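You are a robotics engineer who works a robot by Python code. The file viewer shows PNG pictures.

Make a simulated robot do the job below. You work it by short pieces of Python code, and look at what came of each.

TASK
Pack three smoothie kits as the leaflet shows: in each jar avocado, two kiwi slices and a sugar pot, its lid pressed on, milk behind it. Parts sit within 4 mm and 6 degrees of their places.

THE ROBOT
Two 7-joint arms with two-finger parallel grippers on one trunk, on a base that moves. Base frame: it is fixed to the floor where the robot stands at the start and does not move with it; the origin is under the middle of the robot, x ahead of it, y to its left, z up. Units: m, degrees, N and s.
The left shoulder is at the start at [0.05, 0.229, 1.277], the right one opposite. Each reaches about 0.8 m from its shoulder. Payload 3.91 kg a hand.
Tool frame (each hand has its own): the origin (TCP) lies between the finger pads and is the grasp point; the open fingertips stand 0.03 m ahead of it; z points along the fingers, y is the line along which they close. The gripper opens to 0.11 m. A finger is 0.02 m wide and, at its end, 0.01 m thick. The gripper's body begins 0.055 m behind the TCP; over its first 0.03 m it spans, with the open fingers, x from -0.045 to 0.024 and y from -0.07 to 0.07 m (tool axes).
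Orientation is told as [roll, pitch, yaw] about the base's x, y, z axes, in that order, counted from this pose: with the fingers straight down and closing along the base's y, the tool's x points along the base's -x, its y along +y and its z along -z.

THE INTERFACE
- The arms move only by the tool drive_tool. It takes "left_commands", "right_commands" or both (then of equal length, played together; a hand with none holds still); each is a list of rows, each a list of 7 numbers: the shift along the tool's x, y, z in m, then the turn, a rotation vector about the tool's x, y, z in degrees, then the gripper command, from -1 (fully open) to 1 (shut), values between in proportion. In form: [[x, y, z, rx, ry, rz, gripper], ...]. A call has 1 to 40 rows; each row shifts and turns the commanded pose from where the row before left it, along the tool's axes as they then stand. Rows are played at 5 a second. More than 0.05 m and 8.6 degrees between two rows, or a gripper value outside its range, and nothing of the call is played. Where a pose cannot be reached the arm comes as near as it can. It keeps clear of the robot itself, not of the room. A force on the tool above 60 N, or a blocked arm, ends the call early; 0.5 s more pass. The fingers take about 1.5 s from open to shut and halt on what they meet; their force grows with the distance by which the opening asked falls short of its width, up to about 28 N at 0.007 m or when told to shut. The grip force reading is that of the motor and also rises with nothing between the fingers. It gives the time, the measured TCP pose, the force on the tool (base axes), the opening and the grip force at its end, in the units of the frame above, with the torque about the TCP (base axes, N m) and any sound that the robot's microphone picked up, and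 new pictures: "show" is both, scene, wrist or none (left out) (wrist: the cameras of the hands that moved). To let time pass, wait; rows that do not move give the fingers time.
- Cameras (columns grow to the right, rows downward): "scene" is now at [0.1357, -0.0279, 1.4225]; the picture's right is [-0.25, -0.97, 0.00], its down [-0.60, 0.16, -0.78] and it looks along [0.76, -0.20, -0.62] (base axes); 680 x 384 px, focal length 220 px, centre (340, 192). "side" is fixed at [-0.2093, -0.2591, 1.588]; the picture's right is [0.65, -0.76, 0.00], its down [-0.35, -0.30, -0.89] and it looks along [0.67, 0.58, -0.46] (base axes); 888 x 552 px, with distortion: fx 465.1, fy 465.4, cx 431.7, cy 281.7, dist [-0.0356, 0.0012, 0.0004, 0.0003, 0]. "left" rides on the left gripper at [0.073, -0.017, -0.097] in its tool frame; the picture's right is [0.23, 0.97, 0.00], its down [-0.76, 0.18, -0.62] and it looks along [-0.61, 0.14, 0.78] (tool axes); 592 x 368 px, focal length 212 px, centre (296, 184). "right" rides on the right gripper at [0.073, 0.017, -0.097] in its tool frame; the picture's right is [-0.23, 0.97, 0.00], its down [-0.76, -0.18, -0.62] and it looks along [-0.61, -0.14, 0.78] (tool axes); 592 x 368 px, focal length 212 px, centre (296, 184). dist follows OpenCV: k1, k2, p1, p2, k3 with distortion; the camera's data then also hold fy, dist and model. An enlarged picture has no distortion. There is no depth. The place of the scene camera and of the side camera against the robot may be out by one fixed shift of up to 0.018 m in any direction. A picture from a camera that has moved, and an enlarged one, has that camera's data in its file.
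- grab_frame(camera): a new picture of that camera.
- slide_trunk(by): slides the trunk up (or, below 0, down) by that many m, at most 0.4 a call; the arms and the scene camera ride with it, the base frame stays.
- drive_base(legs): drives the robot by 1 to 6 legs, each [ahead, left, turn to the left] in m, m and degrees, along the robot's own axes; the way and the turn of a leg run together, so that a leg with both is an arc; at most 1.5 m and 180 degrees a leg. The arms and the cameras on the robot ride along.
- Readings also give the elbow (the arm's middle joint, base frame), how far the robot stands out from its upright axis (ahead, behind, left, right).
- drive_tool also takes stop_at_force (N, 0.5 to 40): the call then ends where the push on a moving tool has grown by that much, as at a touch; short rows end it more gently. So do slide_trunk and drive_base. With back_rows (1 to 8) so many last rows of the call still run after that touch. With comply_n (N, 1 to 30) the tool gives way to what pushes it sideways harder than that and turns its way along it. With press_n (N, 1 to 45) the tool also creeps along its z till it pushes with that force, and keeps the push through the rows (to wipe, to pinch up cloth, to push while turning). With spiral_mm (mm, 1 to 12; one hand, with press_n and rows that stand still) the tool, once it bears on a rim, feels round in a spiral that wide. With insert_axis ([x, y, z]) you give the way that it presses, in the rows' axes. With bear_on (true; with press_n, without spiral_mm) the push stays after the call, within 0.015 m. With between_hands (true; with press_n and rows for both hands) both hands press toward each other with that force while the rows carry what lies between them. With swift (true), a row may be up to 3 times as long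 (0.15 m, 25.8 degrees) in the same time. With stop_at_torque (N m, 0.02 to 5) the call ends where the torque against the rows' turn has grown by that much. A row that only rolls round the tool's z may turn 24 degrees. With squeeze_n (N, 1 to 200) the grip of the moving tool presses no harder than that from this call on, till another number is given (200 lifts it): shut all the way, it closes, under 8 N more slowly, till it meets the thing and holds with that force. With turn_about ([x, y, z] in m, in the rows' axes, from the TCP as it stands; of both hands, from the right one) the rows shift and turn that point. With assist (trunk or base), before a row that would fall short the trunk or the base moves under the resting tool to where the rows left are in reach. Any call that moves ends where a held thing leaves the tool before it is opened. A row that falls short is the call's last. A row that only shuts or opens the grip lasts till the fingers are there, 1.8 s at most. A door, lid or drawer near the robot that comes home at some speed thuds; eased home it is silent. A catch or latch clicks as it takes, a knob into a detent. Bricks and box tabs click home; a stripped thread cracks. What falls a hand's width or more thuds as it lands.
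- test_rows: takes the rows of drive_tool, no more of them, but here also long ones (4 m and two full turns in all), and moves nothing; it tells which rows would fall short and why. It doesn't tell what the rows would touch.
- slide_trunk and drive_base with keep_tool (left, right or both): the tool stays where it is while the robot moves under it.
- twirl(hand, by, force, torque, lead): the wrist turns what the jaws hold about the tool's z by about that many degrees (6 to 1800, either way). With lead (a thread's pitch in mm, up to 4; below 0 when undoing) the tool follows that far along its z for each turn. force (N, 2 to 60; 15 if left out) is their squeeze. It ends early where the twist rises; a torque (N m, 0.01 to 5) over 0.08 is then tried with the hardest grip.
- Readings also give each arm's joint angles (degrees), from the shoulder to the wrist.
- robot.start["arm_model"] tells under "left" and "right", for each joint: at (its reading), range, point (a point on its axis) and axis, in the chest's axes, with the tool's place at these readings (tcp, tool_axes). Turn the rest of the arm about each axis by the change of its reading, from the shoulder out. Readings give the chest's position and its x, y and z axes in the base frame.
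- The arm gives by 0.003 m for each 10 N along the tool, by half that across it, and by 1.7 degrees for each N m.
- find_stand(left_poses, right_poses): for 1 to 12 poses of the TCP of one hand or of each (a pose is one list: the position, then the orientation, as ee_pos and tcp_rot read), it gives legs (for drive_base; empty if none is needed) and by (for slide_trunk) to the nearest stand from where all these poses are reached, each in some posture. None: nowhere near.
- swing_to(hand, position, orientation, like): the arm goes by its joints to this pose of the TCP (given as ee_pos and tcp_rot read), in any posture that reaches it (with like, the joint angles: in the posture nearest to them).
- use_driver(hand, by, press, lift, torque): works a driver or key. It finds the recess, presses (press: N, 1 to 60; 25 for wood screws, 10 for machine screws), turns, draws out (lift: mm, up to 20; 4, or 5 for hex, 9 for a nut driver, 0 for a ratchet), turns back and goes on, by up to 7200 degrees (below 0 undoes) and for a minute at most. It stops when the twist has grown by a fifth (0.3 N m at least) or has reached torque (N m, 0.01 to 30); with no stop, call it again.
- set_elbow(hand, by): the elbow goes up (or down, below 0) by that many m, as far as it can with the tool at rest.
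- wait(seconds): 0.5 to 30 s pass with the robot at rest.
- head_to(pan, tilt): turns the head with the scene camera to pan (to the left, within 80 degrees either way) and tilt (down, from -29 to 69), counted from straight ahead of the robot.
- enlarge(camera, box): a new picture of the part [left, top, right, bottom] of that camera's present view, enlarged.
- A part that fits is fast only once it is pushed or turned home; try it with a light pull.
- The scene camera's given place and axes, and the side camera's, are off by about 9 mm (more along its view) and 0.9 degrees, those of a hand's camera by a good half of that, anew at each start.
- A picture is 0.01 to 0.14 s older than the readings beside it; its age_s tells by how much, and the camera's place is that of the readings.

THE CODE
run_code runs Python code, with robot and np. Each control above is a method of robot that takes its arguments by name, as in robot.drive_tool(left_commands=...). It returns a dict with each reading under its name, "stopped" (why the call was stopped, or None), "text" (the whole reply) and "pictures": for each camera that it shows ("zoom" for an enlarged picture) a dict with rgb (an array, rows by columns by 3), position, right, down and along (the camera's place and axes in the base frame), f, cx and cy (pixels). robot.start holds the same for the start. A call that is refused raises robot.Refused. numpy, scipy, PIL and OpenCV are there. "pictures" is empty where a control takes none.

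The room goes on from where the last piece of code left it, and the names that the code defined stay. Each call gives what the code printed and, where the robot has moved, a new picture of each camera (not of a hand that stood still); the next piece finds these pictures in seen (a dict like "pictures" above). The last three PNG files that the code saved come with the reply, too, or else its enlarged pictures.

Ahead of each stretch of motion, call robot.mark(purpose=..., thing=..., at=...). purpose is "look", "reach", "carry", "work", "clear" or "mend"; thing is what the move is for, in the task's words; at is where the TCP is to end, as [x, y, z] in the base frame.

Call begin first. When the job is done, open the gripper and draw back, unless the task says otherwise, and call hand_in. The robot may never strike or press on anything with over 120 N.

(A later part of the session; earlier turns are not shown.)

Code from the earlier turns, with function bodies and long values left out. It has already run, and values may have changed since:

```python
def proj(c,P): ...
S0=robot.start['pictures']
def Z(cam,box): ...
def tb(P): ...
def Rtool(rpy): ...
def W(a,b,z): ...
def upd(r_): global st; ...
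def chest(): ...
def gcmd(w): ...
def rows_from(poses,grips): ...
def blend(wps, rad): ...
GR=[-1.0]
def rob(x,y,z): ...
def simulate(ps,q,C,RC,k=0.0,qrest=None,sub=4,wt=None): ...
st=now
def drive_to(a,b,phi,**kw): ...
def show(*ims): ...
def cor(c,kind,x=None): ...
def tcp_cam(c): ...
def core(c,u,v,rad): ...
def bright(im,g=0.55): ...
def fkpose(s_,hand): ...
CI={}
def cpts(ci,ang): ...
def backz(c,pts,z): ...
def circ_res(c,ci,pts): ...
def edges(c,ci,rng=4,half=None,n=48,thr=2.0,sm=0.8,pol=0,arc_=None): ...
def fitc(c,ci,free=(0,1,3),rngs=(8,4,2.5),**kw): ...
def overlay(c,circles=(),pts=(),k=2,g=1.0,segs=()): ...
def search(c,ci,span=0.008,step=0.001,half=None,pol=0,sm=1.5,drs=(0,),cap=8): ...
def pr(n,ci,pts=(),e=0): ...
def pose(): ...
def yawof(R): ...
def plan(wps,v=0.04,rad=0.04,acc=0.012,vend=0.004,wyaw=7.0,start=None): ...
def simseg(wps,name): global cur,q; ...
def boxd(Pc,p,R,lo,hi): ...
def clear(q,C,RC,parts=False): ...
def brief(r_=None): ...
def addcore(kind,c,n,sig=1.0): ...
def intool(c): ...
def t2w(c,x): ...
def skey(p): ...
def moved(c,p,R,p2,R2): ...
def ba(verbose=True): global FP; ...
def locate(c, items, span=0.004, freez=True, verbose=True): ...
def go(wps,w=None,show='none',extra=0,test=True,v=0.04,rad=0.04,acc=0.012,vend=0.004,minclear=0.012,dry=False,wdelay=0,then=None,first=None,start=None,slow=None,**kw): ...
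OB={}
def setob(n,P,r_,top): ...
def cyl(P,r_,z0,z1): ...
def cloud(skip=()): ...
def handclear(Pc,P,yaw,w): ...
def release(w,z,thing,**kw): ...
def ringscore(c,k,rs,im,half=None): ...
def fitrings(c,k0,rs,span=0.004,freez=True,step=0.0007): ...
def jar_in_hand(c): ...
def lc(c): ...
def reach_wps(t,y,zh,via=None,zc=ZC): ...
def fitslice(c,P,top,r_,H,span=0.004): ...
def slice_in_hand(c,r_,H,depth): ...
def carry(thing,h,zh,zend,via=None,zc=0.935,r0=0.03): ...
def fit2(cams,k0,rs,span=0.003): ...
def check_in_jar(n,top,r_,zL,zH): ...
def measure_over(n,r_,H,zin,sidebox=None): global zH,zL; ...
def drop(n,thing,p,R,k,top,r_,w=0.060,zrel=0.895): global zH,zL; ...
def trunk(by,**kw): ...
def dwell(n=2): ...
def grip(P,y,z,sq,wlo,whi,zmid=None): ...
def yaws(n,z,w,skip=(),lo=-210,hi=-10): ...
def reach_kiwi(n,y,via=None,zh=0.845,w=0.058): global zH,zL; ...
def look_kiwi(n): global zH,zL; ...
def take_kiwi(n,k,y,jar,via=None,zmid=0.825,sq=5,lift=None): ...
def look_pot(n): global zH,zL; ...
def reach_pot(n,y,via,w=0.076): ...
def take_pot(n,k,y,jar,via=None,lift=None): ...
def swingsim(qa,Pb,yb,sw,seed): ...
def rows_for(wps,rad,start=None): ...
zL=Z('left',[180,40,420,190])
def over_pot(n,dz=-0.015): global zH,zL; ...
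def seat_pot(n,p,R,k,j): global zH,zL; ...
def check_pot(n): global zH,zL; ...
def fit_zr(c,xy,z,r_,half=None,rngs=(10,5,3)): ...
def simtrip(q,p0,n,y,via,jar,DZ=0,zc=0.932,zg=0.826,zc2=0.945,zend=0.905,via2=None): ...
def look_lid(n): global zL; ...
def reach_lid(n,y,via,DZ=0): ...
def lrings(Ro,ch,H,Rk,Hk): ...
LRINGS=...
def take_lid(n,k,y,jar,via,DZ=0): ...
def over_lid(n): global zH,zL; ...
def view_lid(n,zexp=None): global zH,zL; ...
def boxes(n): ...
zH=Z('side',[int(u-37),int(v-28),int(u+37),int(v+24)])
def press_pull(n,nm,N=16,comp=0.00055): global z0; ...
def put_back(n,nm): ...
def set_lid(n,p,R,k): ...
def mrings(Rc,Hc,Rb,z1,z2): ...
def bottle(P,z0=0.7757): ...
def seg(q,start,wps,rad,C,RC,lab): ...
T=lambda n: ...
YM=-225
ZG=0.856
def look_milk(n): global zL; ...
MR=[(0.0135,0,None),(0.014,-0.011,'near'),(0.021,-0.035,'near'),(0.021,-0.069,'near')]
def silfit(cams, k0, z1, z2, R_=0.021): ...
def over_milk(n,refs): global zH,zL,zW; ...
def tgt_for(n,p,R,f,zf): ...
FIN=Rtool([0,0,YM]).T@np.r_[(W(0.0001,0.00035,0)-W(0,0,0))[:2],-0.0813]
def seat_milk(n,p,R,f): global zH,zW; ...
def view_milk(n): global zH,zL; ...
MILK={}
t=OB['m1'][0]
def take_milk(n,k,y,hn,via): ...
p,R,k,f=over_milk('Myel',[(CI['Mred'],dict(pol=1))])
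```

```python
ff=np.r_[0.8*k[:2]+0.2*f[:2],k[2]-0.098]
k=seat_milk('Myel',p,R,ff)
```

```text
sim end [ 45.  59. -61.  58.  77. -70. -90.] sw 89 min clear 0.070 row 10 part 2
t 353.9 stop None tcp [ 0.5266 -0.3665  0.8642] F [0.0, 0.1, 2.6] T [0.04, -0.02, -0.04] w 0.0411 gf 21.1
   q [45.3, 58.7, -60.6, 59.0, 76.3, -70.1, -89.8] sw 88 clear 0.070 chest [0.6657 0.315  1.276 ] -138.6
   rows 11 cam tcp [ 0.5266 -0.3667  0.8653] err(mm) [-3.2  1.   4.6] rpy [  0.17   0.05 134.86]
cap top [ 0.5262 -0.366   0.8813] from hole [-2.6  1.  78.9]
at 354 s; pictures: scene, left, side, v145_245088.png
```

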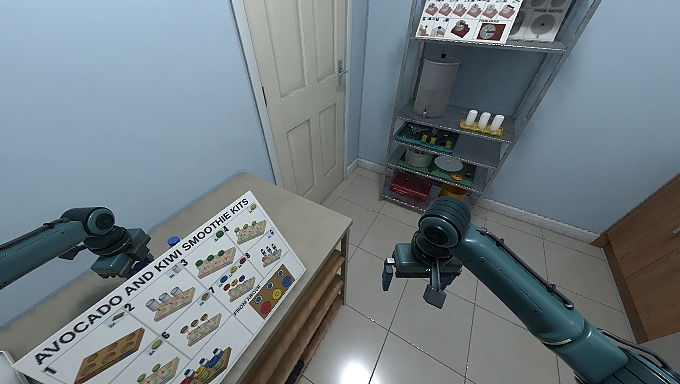

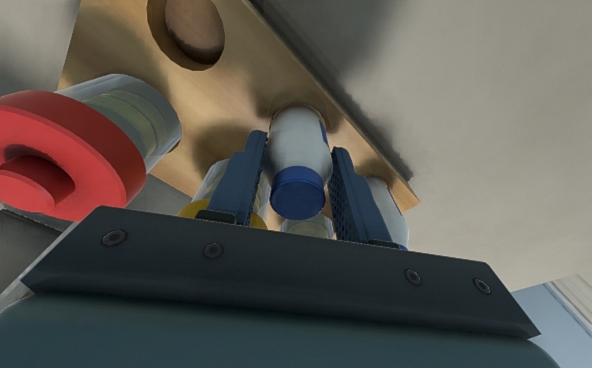

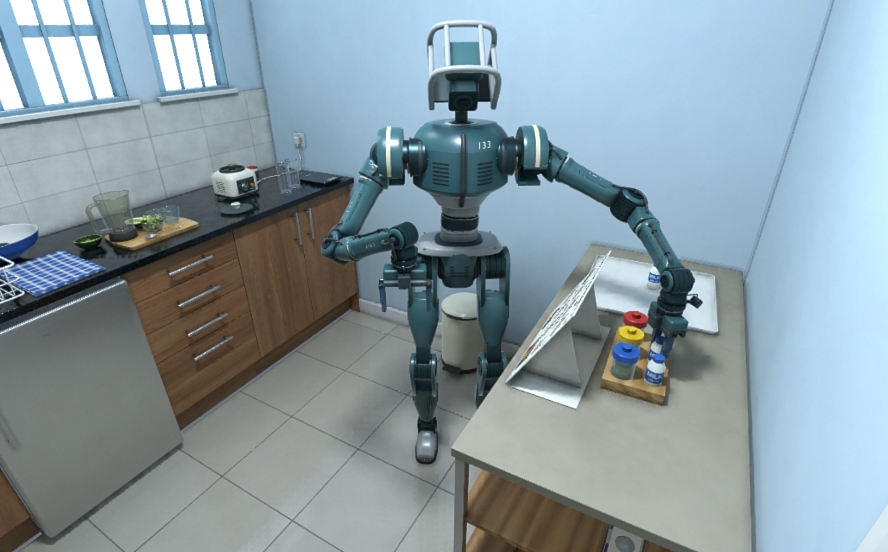

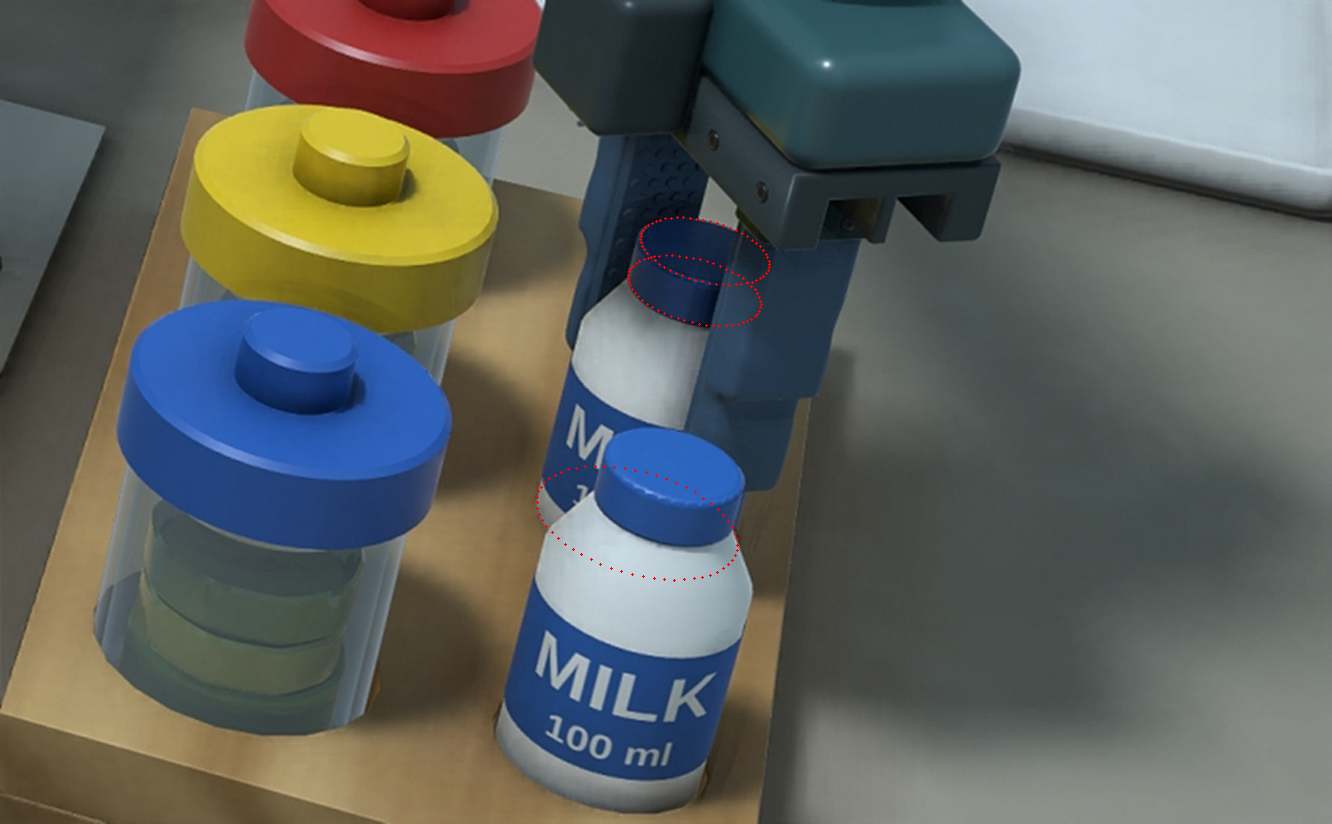

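```python
release(0.060,0.94,'milk')
MILK['Myel']=view_milk('Myel')
p,R=pose(); t=OB['m3'][0]; C,RC=chest()
for y in (-200,-185,-170):
    q=np.array(st['left_joint angles']); s=[*p,YM]
    q,s=seg(q,s,[[*p[:2],0.94,YM],[*t,0.94,y],[*t,0.856,y]],[0.02,0.025],C,RC,'reach')
    q,s=seg(q,s,[[*t,0.925,y],[*W(0.75,-0.368,0.925),YM+8],[*CI['Mred'][:2],0.925,YM],[*CI['Mred'][:2],0.861,YM]],[0.04,0.07,0.025],C,RC,'carry')
```

```text
released 0.0597 [0.0, 0.6, 0.0] None []
cap top [ 0.5278 -0.3654  0.8799] from hole [-1.   1.6 77.5]
reach end [  76.  106. -147.   60.  157.  -37. -147.] margin 0 step 9 |q6| 37 sw 159 cl 0.076 part 2 n 21
carry end [ 38.  74. -66.  70.  86. -61. -92.] margin 0 step 13 |q6| 37 sw 105 cl 0.093 part 2 n 18
reach end [  74.  105. -147.   60.  159.  -36. -133.] margin 0 step 9 |q6| 36 sw 161 cl 0.076 part 2 n 21
carry end [ 38.  74. -66.  70.  86. -61. -92.] margin 0 step 13 |q6| 36 sw 105 cl 0.093 part 2 n 18
reach end [  73.  104. -147.   60.  162.  -36. -119.] margin 0 step 9 |q6| 36 sw 162 cl 0.076 part 2 n 21
carry end [ 39.  74. -67.  70.  86. -61. -92.] margin 0 step 13 |q6| 36 sw 106 cl 0.094 part 2 n 18
at 355 s; pictures: scene, left, side, v146_979077.png
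```

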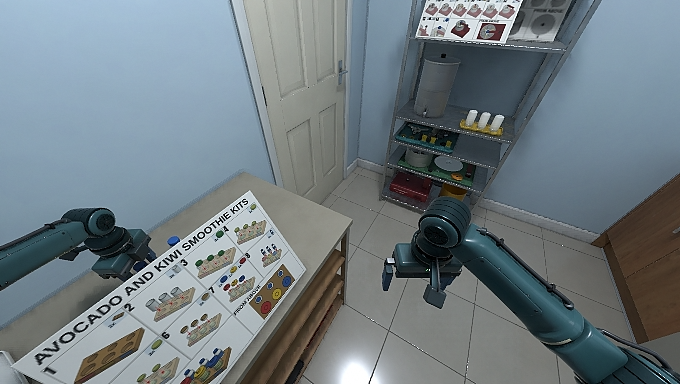

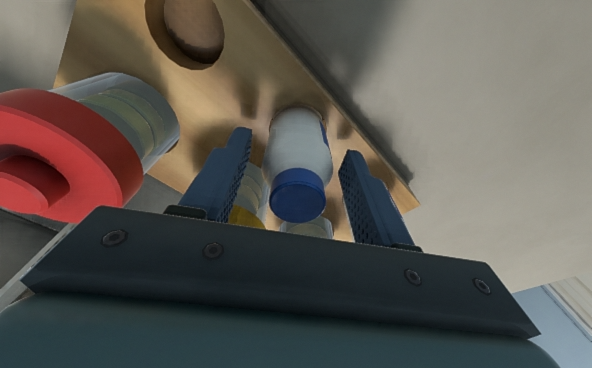

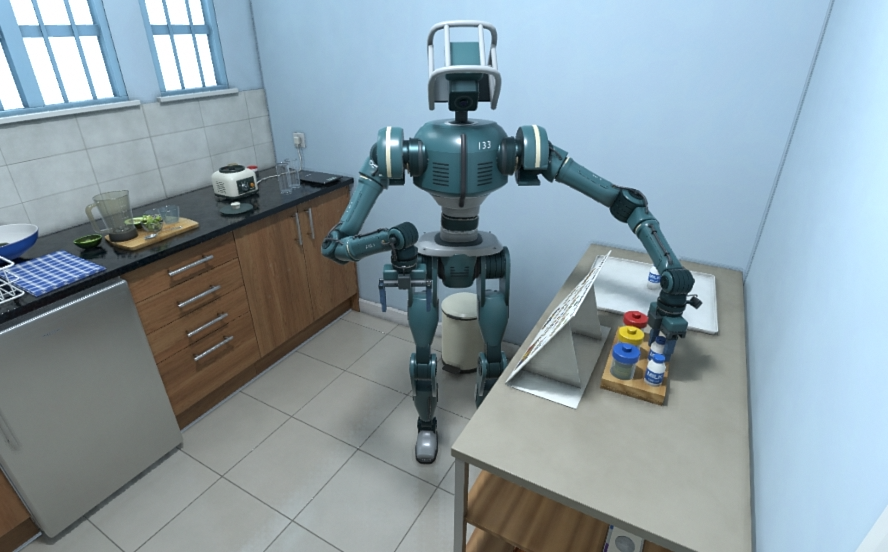

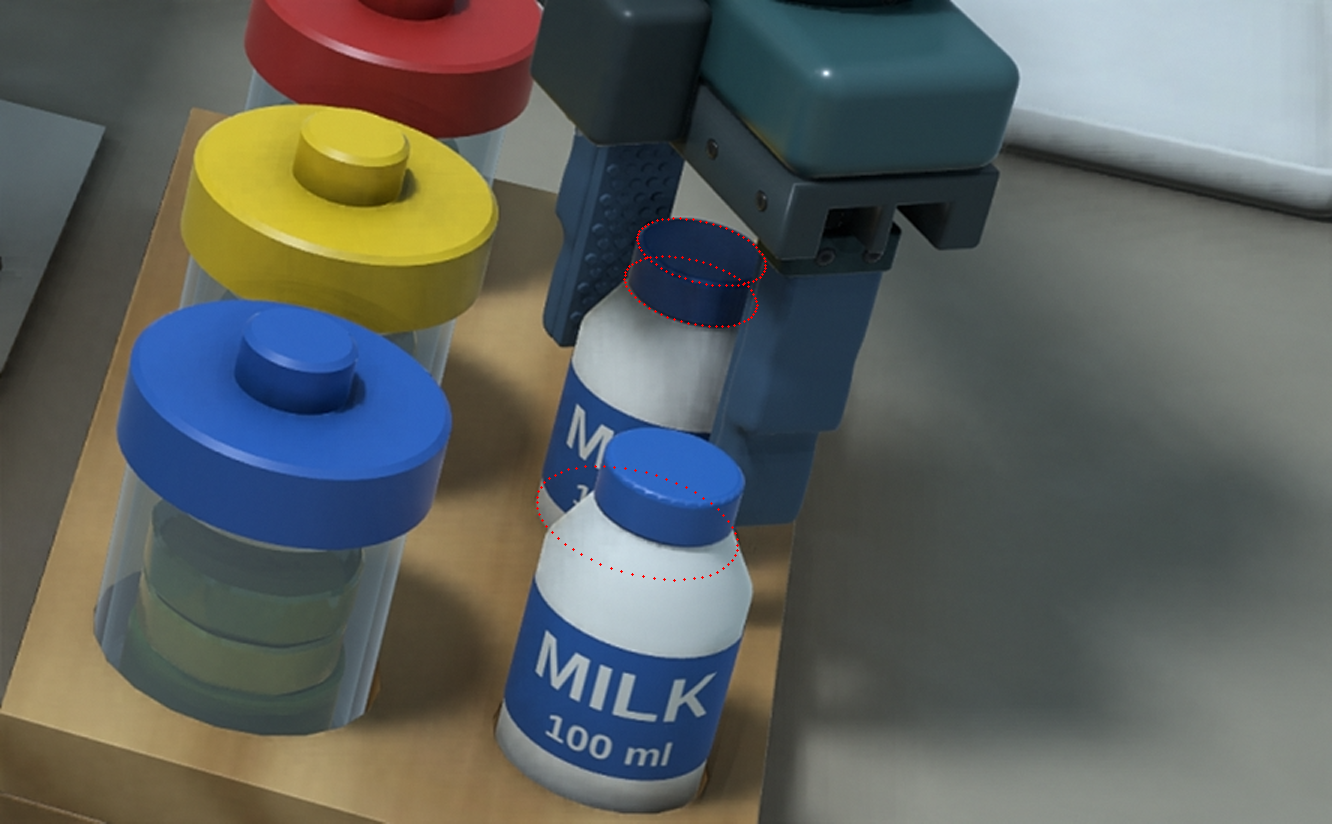

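```python
y=-190
go([[*p[:2],0.94,YM],[*t,0.94,y],[*t,0.905,y],[*t,ZG,y]],rad=[0.02,0.025,0.005],dry=True)
robot.mark(purpose='reach',thing='milk',at=[*map(float,t),ZG])
go([[*p[:2],0.94,YM],[*t,0.94,y],[*t,0.905,y],[*t,ZG+0.012,y]],rad=[0.02,0.025,0.005],w=0.066,wdelay=5); assert st['stopped'] is None
k=look_milk('m3')
```

```text
sim end [  75.  105. -147.   60.  158.  -36. -138.] sw 160 min clear 0.076 row 0 part 2
sim end [  71.  107. -147.   61.  155.  -37. -136.] sw 164 min clear 0.075 row 0 part 2
t 359.4 stop None tcp [ 1.0456 -0.3033  0.8688] F [0.6, 0.7, 0.1] T [0.0, 0.03, 0.01] w 0.0664 gf 0.1
   q [81.4, 112.6, -144.9, 61.3, 136.6, -41.2, -126.8] sw 150 clear 0.287 chest [0.6666 0.3147 1.2746] -138.6
   rows 21 cam tcp [ 1.047  -0.3045  0.8674] err(mm) [ 1.5 -3.3 -0.6] rpy [  0.21  -0.07 169.93]
milk [ 1.0452 -0.3028  0.872 ] in tool [-2.2 -0.8 -4.6]
at 359 s; pictures: scene, left, side, v147_915806.png
```

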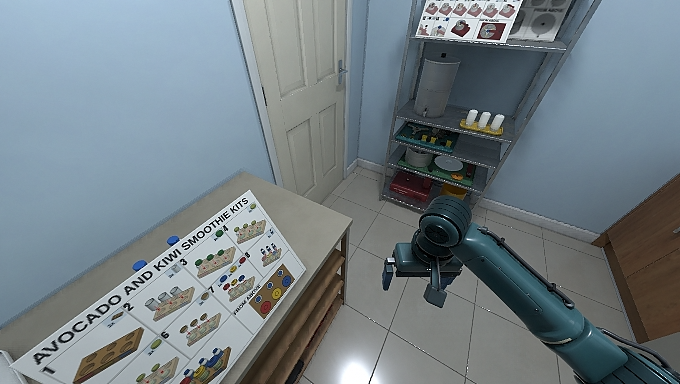

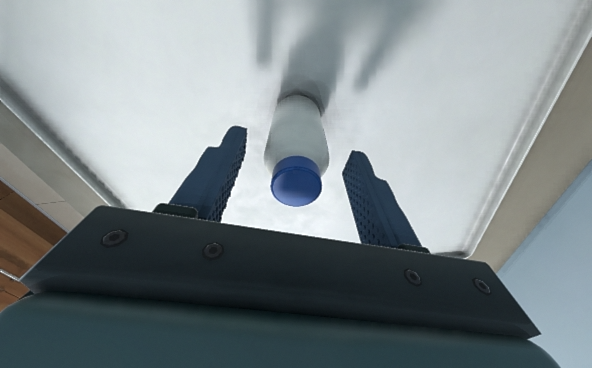

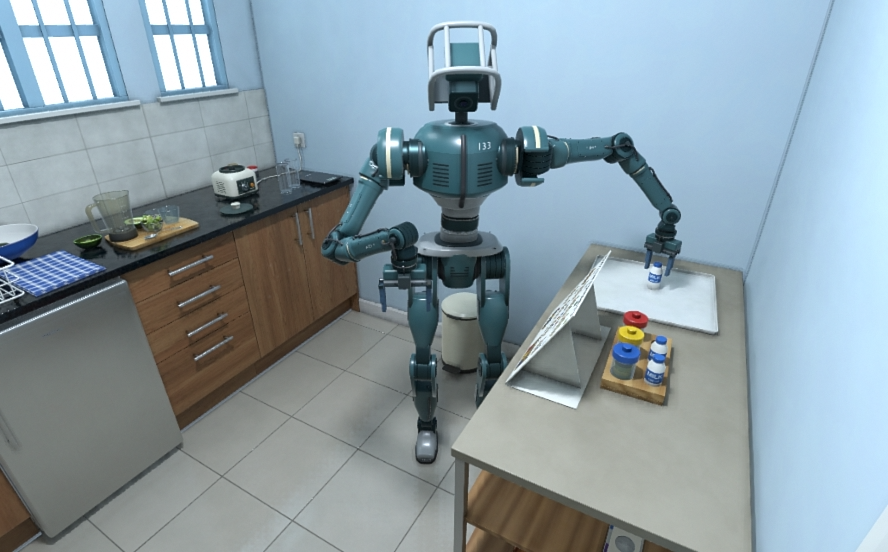

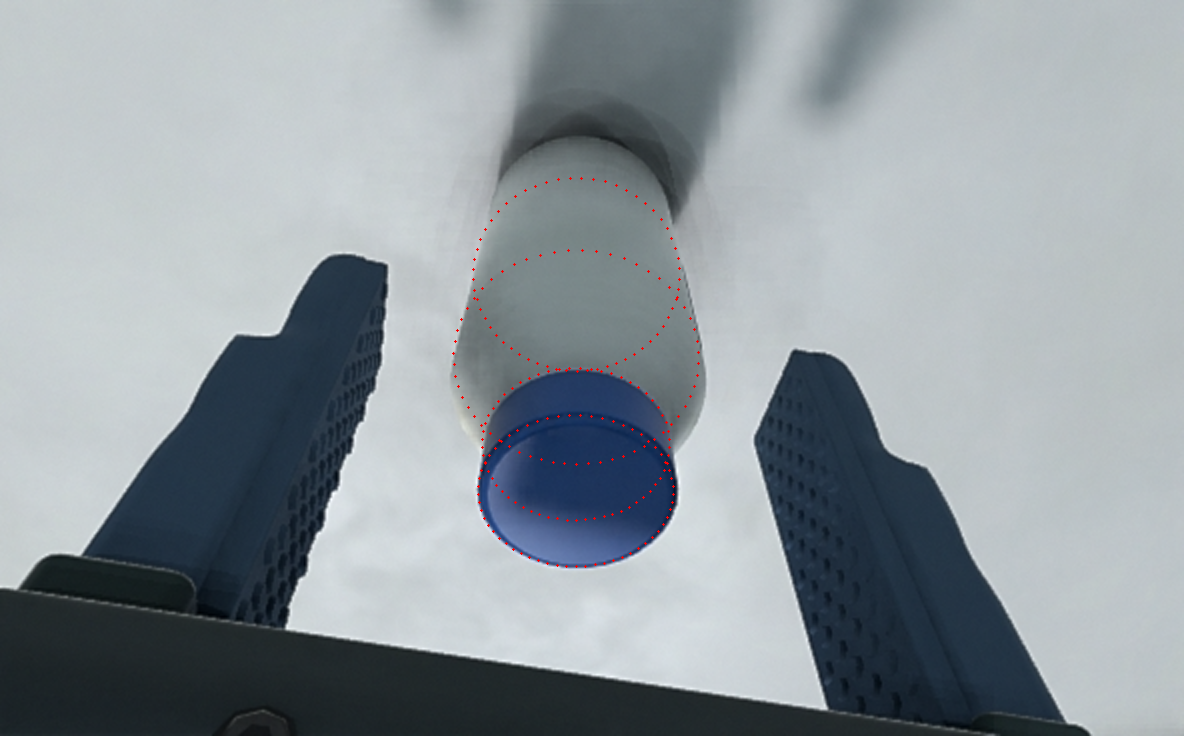

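```python
take_milk('m3',k,y,'Mred',[(0.75,-0.370,YM+6)])
n='Mred'; p0,R0=pose(); u,v=proj(cor(S0['side'],'side'),[*CI[n][:2],0.845]); zH=Z('side',[int(u-56),int(v-35),int(u+56),int(v+35)]); zL=Z('left',[170,60,430,250]); zN=Z('left',[255,80,345,136])
cs=cor(zH,'side'); cn=cor(zN,'left')
hh=search(cn,CI[n],0.003,0.0005,half='near',pol=1); hh,pts,e=fitc(cn,hh,free=(0,1),rngs=(4,2.5),half='near',pol=1); print('hole seen off',((tb(hh[:3])-tb(CI[n][:3]))*1000).round(1),len(pts),e)
p=p0-(hh[:3]-CI[n][:3]); R=R0; cl=moved(cor(zL,'left'),p0,R0,p,R)
k=fit2([cl,cs],p+[0,0,0.0155],MR,0.0015); print('tcp',tb(p),'cap top',tb(k),'in hand',((tb(k)-tb(p))*1000).round(1),'from hole',((tb(k)-tb(CI[n][:3]))*1000).round(1))
cn2=moved(cn,p0,R0,p,R)
ft=[k[0],k[1],k[2]-0.097,0.021]
show(overlay(cn2,[CI[n],ft],pts=[pts],g=0.8),overlay(cs,[[k[0],k[1],k[2]+z,r_] for r_,z,_ in MR]+[ft,CI[n]],k=1.5))
```

```text
sim end [  88.  113. -147.   59.  134.  -41. -126.] sw 146 min clear 0.283 row 1 part 0
t 361.3 stop None tcp [ 1.0444 -0.3028  0.8573] F [0.2, -0.5, 0.0] T [-0.01, -0.03, 0.01] w 0.0412 gf 21.4
   q [92.8, 116.7, -146.2, 60.1, 123.1, -44.6, -121.5] sw 139 clear 0.287 chest [0.6668 0.3148 1.2751] -138.6
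   rows 4 cam tcp [ 1.0451 -0.3034  0.8561] err(mm) [-0.1 -0.6  0.1] rpy [  0.23  -0.07 169.9 ]
held 0.0407 21.5
sim end [ 67.  78. -99.  75.  94. -59. -90.] sw 113 min clear 0.118 row 16 part 7
t 365.6 stop None tcp [ 0.6213 -0.3637  0.8934] F [0.5, 0.1, -1.2] T [0.02, 0.01, -0.02] w 0.0407 gf 21.0
   q [64.0, 78.1, -95.2, 75.2, 93.0, -59.3, -90.0] sw 112 clear 0.116 chest [0.6668 0.3146 1.2751] -138.6
   rows 17 cam tcp [ 0.621  -0.3641  0.8935] err(mm) [ 0.1  0.4 -1. ] rpy [ -0.27  -0.12 134.96]
hole seen off [-0.9 -0.8  0. ] 15 0.5496355849027759
tcp [ 0.6218 -0.3634  0.8935] cap top [ 0.6213 -0.3625  0.9092] in hand [-0.5  0.9 15.7] from hole [  0.4   2.  106.8]
at 366 s; pictures: scene, left, side, v150_202142.png, v150_418212.png
```

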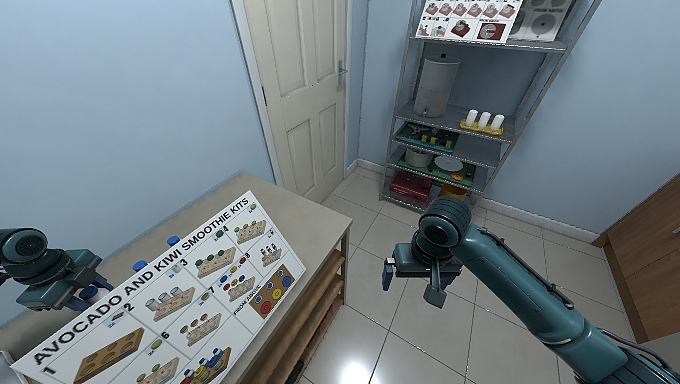

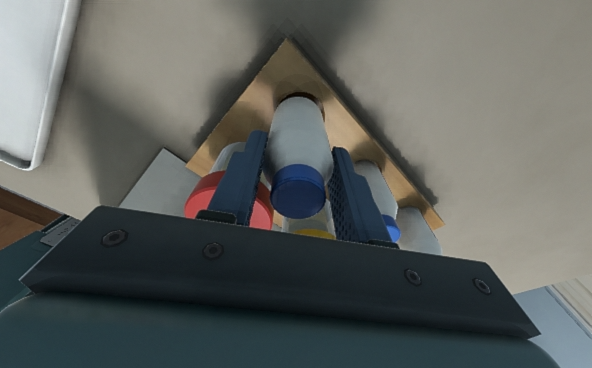

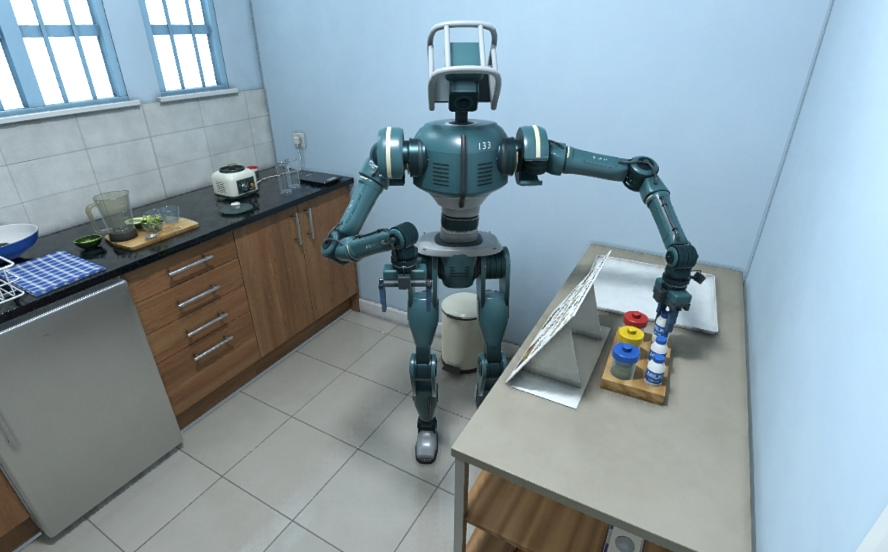

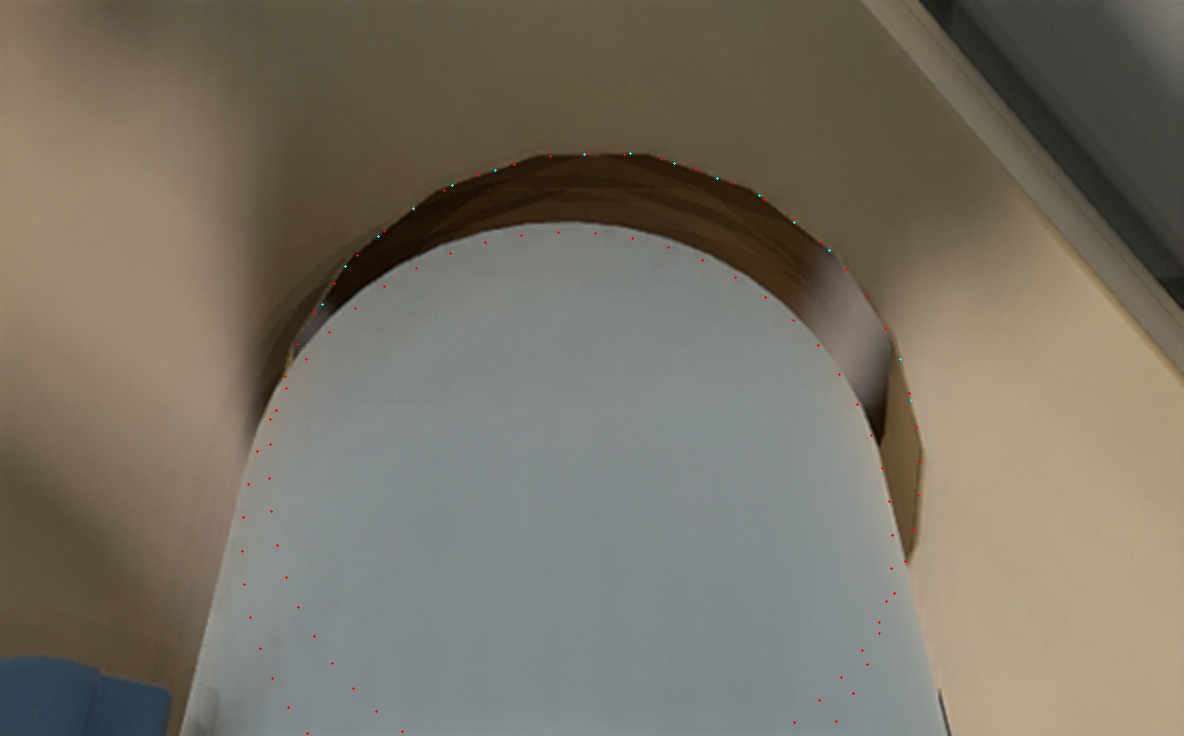

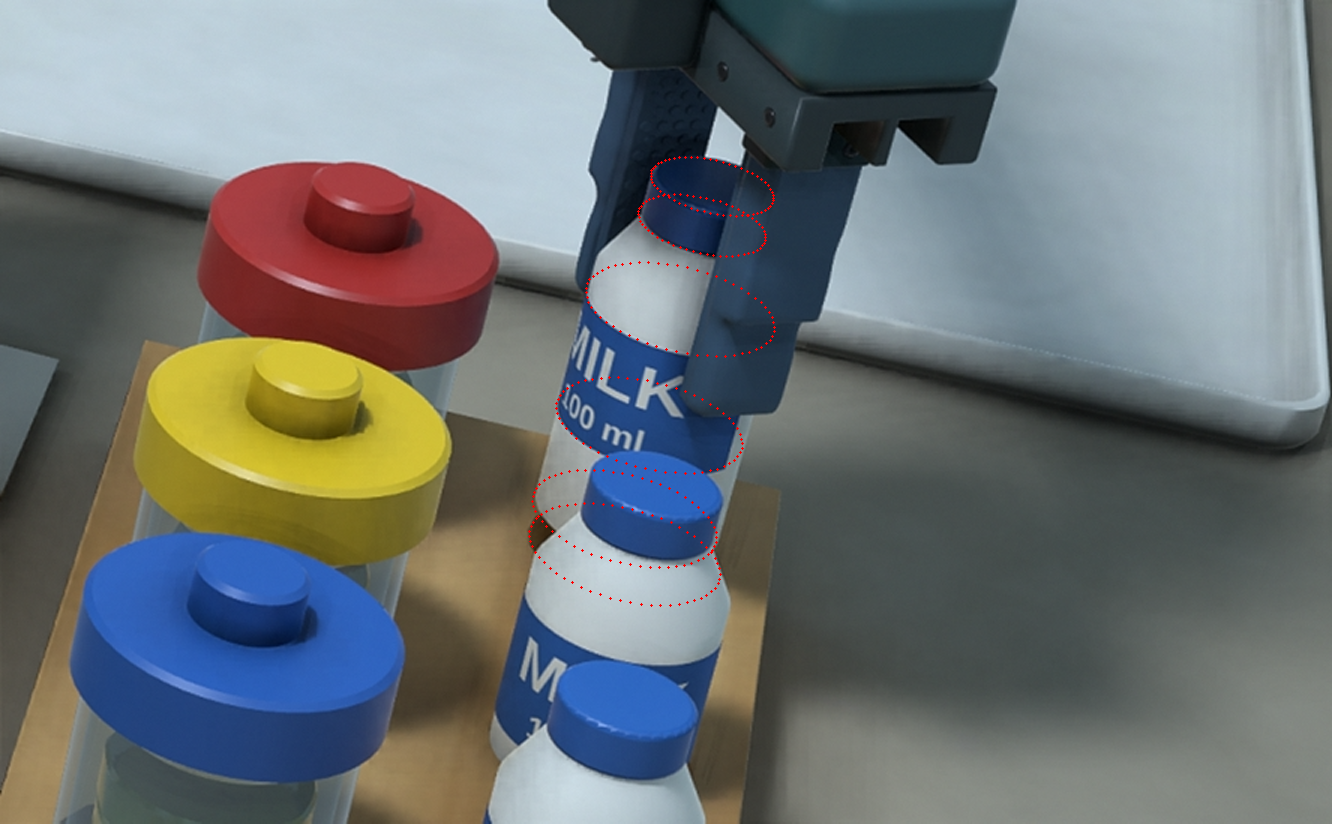

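```python
f2,pts,e=fitc(cn2,[k[0],k[1],k[2]-0.0972,0.021],free=(0,1),rngs=(8,5,3),half='near',pol=-1); print(((tb(f2[:3])-tb(CI[n][:3]))*1000).round(1),len(pts),e)
ff=np.r_[0.5*k[:2]+0.5*f2[:2],k[2]-0.098] if np.linalg.norm(f2[:2]-k[:2])<0.0015 else np.r_[k[:2],k[2]-0.098]
k=seat_milk('Mred',p,R,ff)
```

```text
[0.9 1.8 9.6] 21 0.1511960035643689
sim end [ 61.  75. -96.  70.  95. -55. -92.] sw 116 min clear 0.103 row 10 part 2
t 368.6 stop stopped in row 11 (left hand): the force on the tool changed by as much as was asked; the commanded pose now lies on the row's line, as far along as the tool got tcp [ 0.6204 -0.3646  0.8634] F [0.0, 0.0, 0.0] T [-0.03, 0.03, -0.01] w 0.0407 gf 21.4
   q [62.4, 74.4, -98.7, 70.1, 95.7, -54.6, -92.0] sw 117 clear 0.106 chest [0.6657 0.3151 1.2778] -138.6
   >> stopped in row 11 (left hand): the force on the tool changed by as much as was asked; the commanded pose now lies on the row's line, as far along as the tool got
   rows 11 cam tcp [ 0.6219 -0.3651  0.8635] err(mm) [ 0.5 -0.2  2.2] rpy [ -0.32  -0.06 134.88]
cap top [ 0.622  -0.3649  0.8795] from hole [ 1.1 -0.4 77.1]
at 369 s; pictures: scene, left, side, v151_587007.png
```

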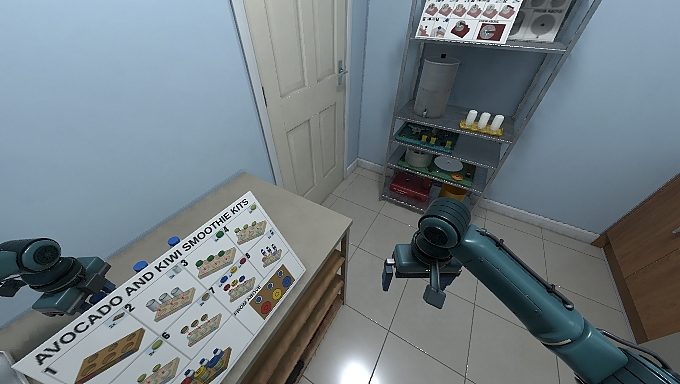

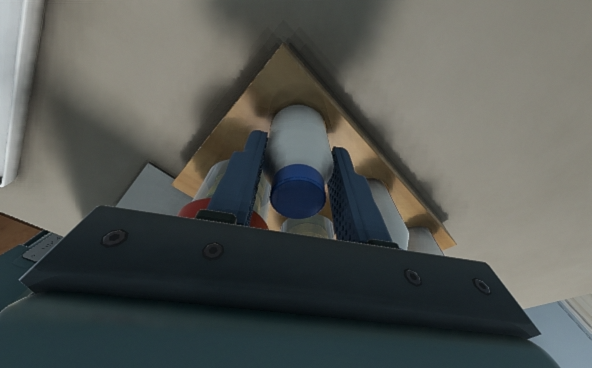

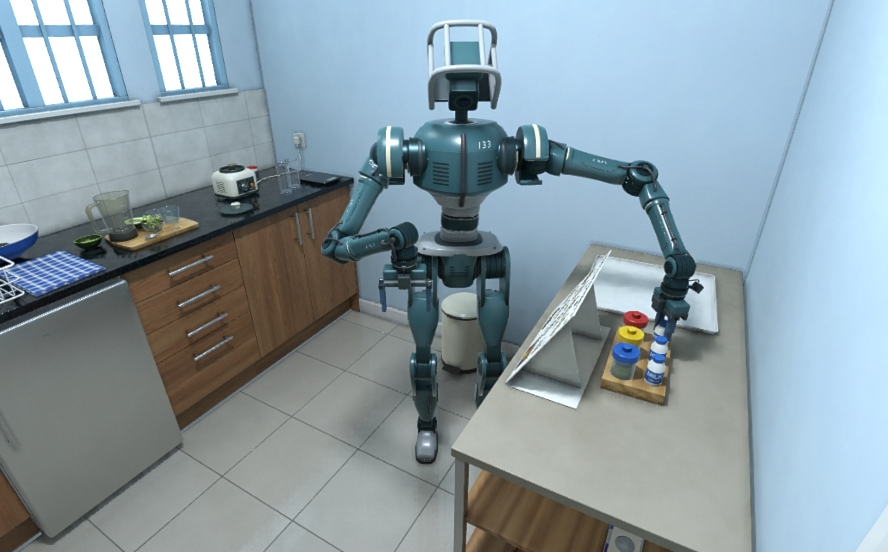

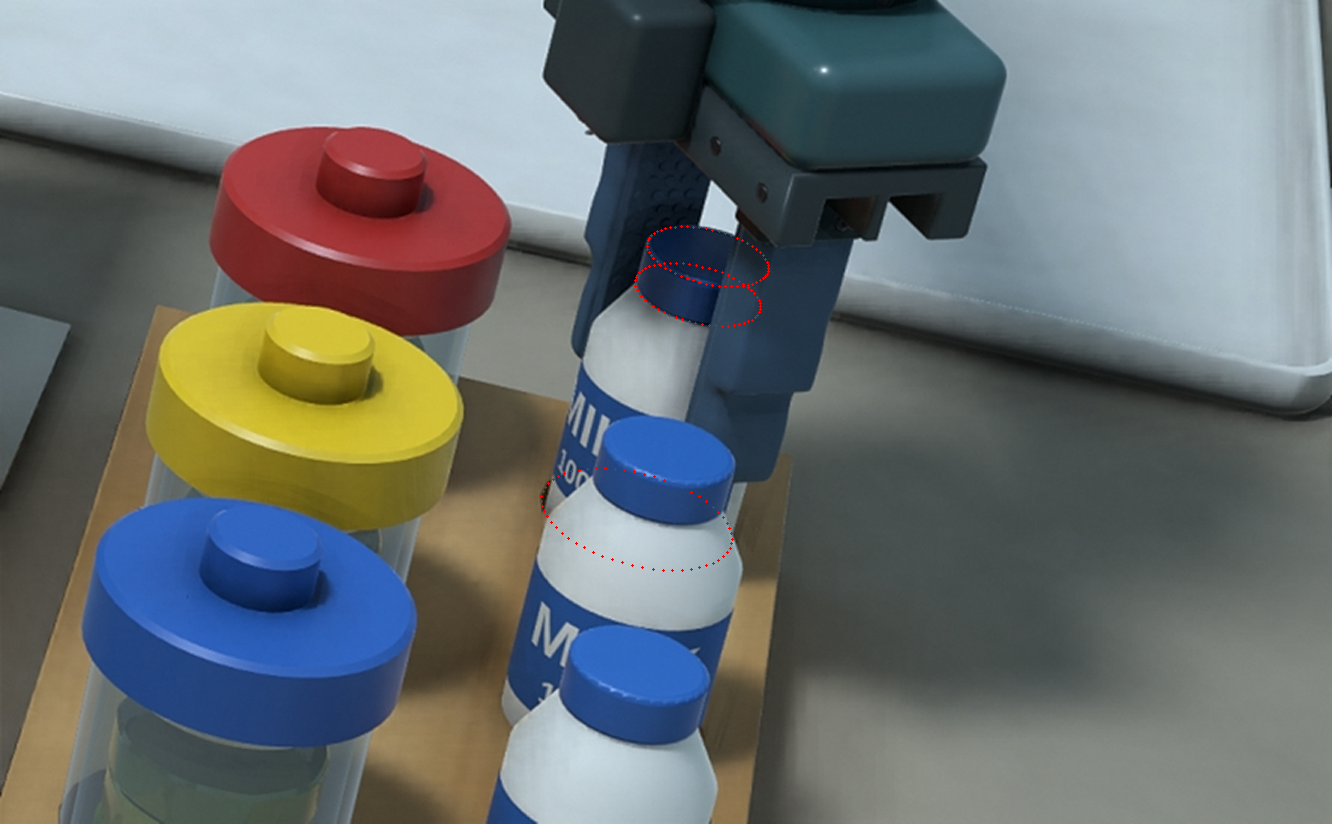

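```python
p,R=pose(); E=W(0.78,-0.365,1.01)
robot.mark(purpose='clear',thing='milk',at=[*map(float,E)])
GR[0]=gcmd(0.060); r_=upd(robot.drive_tool(left_commands=[[0,0,0,0,0,0,GR[0]]],show='none')); brief(r_)
go([[*p[:2],0.955,YM],[*E,-205]],rad=0.03,w=0.11,wdelay=4); assert st['stopped'] is None
u,v=proj(cor(S0['side'],'side'),W(0.52,-0.33,0.84)); zH=Z('side',[int(u-80),int(v-52),int(u+80),int(v+47)]); cs=cor(zH,'side')
cir=[]
for n in ('Mred','Myel','Mblu'):
    u,v=proj(cor(S0['side'],'side'),[*CI[n][:2],0.875]); c=cor(Z('side',[int(u-20),int(v-13),int(u+20),int(v+12)]),'side')
    k=fitrings(c,[*CI[n][:2],0.8803],MR[:2],span=0.002,freez=False,step=0.0004); print(n,((tb(k)-tb(CI[n][:3]))*1000).round(1)); cir+=[[*CI[n][:2],0.8803,0.0135]]
for n in ('Jred','Jyel','Jblu'):
    u,v=proj(cor(S0['side'],'side'),[*CI[n][:2],0.87]); c=cor(Z('side',[int(u-26),int(v-17),int(u+26),int(v+15)]),'side')
    k=fitrings(c,[*CI[n][:2],0.8763],LRINGS,span=0.002,freez=False,step=0.0004); print(n,((tb(k)-tb(CI[n][:3]))*1000).round(1)); cir+=[[*CI[n][:2],0.8763,0.032],[*CI[n][:2],0.8885,0.0105]]
cL=robot.grab_frame(camera='left')['pictures']['left']; u,v=proj(cor(cL,'left'),W(0.55,-0.33,0.84)); print(u,v)
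zL=Z('left',[int(max(0,u-100)),int(max(0,v-70)),int(min(592,u+100)),int(min(368,v+55))])
show(overlay(cs,cir,k=1.5),zL['rgb'])
```

```text
t 369.1 stop None tcp [ 0.6205 -0.3646  0.8633] F [-0.2, -0.6, -0.5] T [-0.01, 0.0, -0.02] w 0.06 gf 0.1
   q [62.4, 74.4, -98.7, 70.1, 95.6, -54.5, -92.0] sw 117 clear 0.106 chest [0.6657 0.3151 1.2778] -138.6
sim end [ 73. 107. -93.  88.  96. -71. -86.] sw 108 min clear 0.111 row 0 part 2
t 371.6 stop None tcp [ 0.7789 -0.3641  1.0108] F [0.4, 0.1, -0.2] T [0.02, 0.05, 0.01] w 0.11 gf 0.0
   q [73.7, 107.1, -94.0, 89.0, 95.4, -70.2, -85.5] sw 108 clear 0.150 chest [0.6662 0.3147 1.2787] -138.6
   rows 11 cam tcp [ 0.7794 -0.364   1.0096] err(mm) [-0.6  1.  -0.4] rpy [  0.37  -0.08 155.11]
Mred [-0.2 -0.1 77.9]
Myel [-1.7  1.3 77.9]
Mblu [-0.1  0.4 77.9]
Jred [ 1.2 -0.3 73.9]
Jyel [ 0.4  1.  73.9]
Jblu [ 1.   1.2 73.9]
329.26425521504177 221.1956700896303
at 372 s; pictures: scene, left, side, v153_35945.png, v153_309715.png
```

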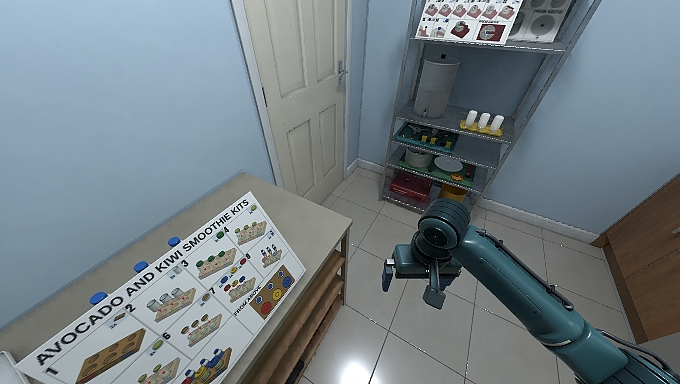

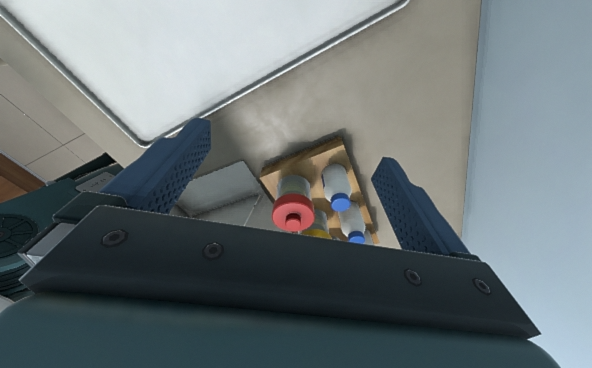

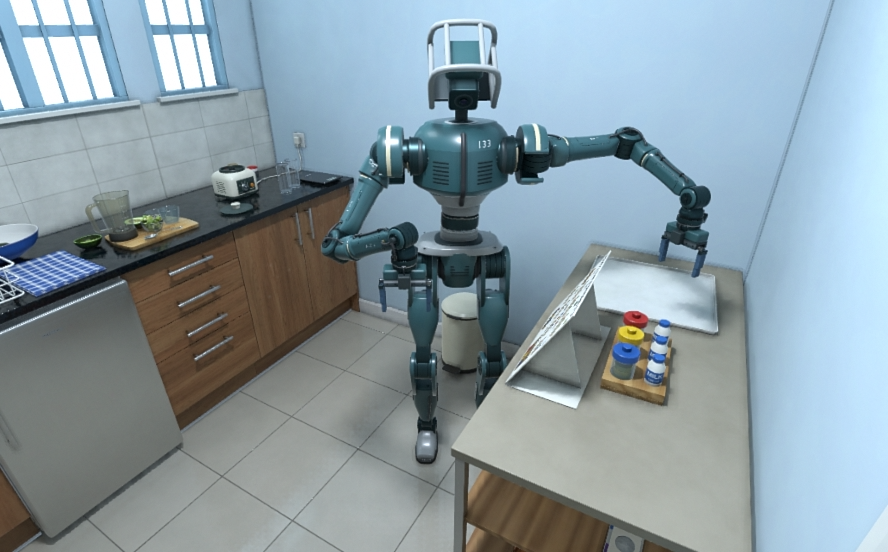

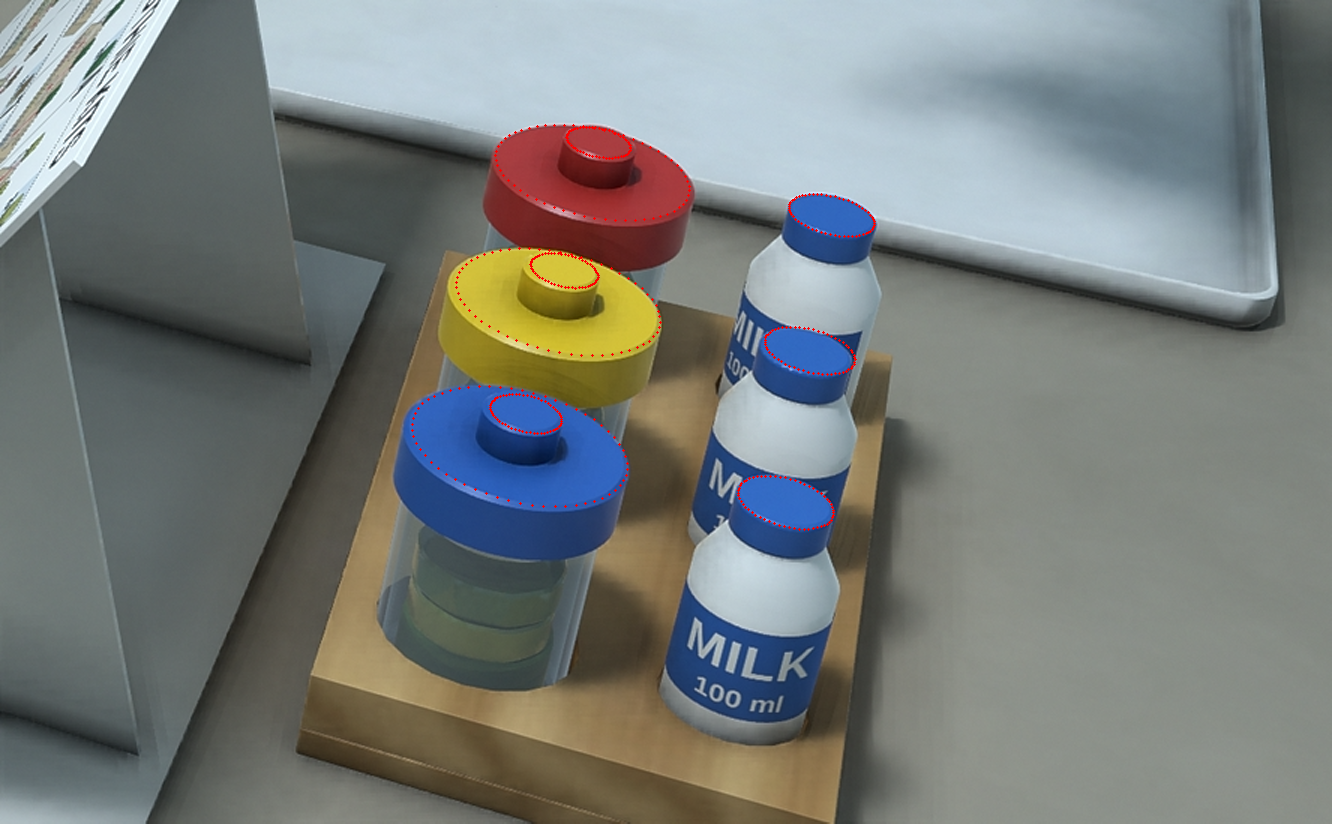

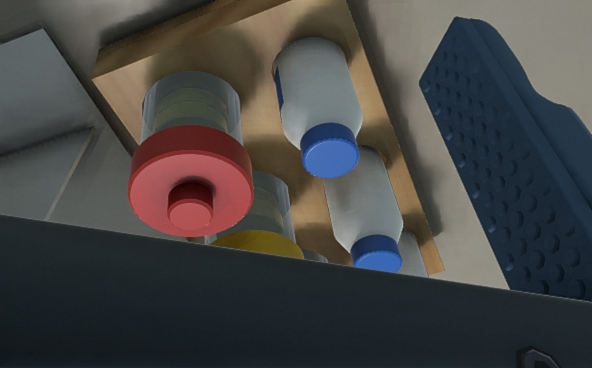

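Request:
hand_in()

```text
Handed in.
```

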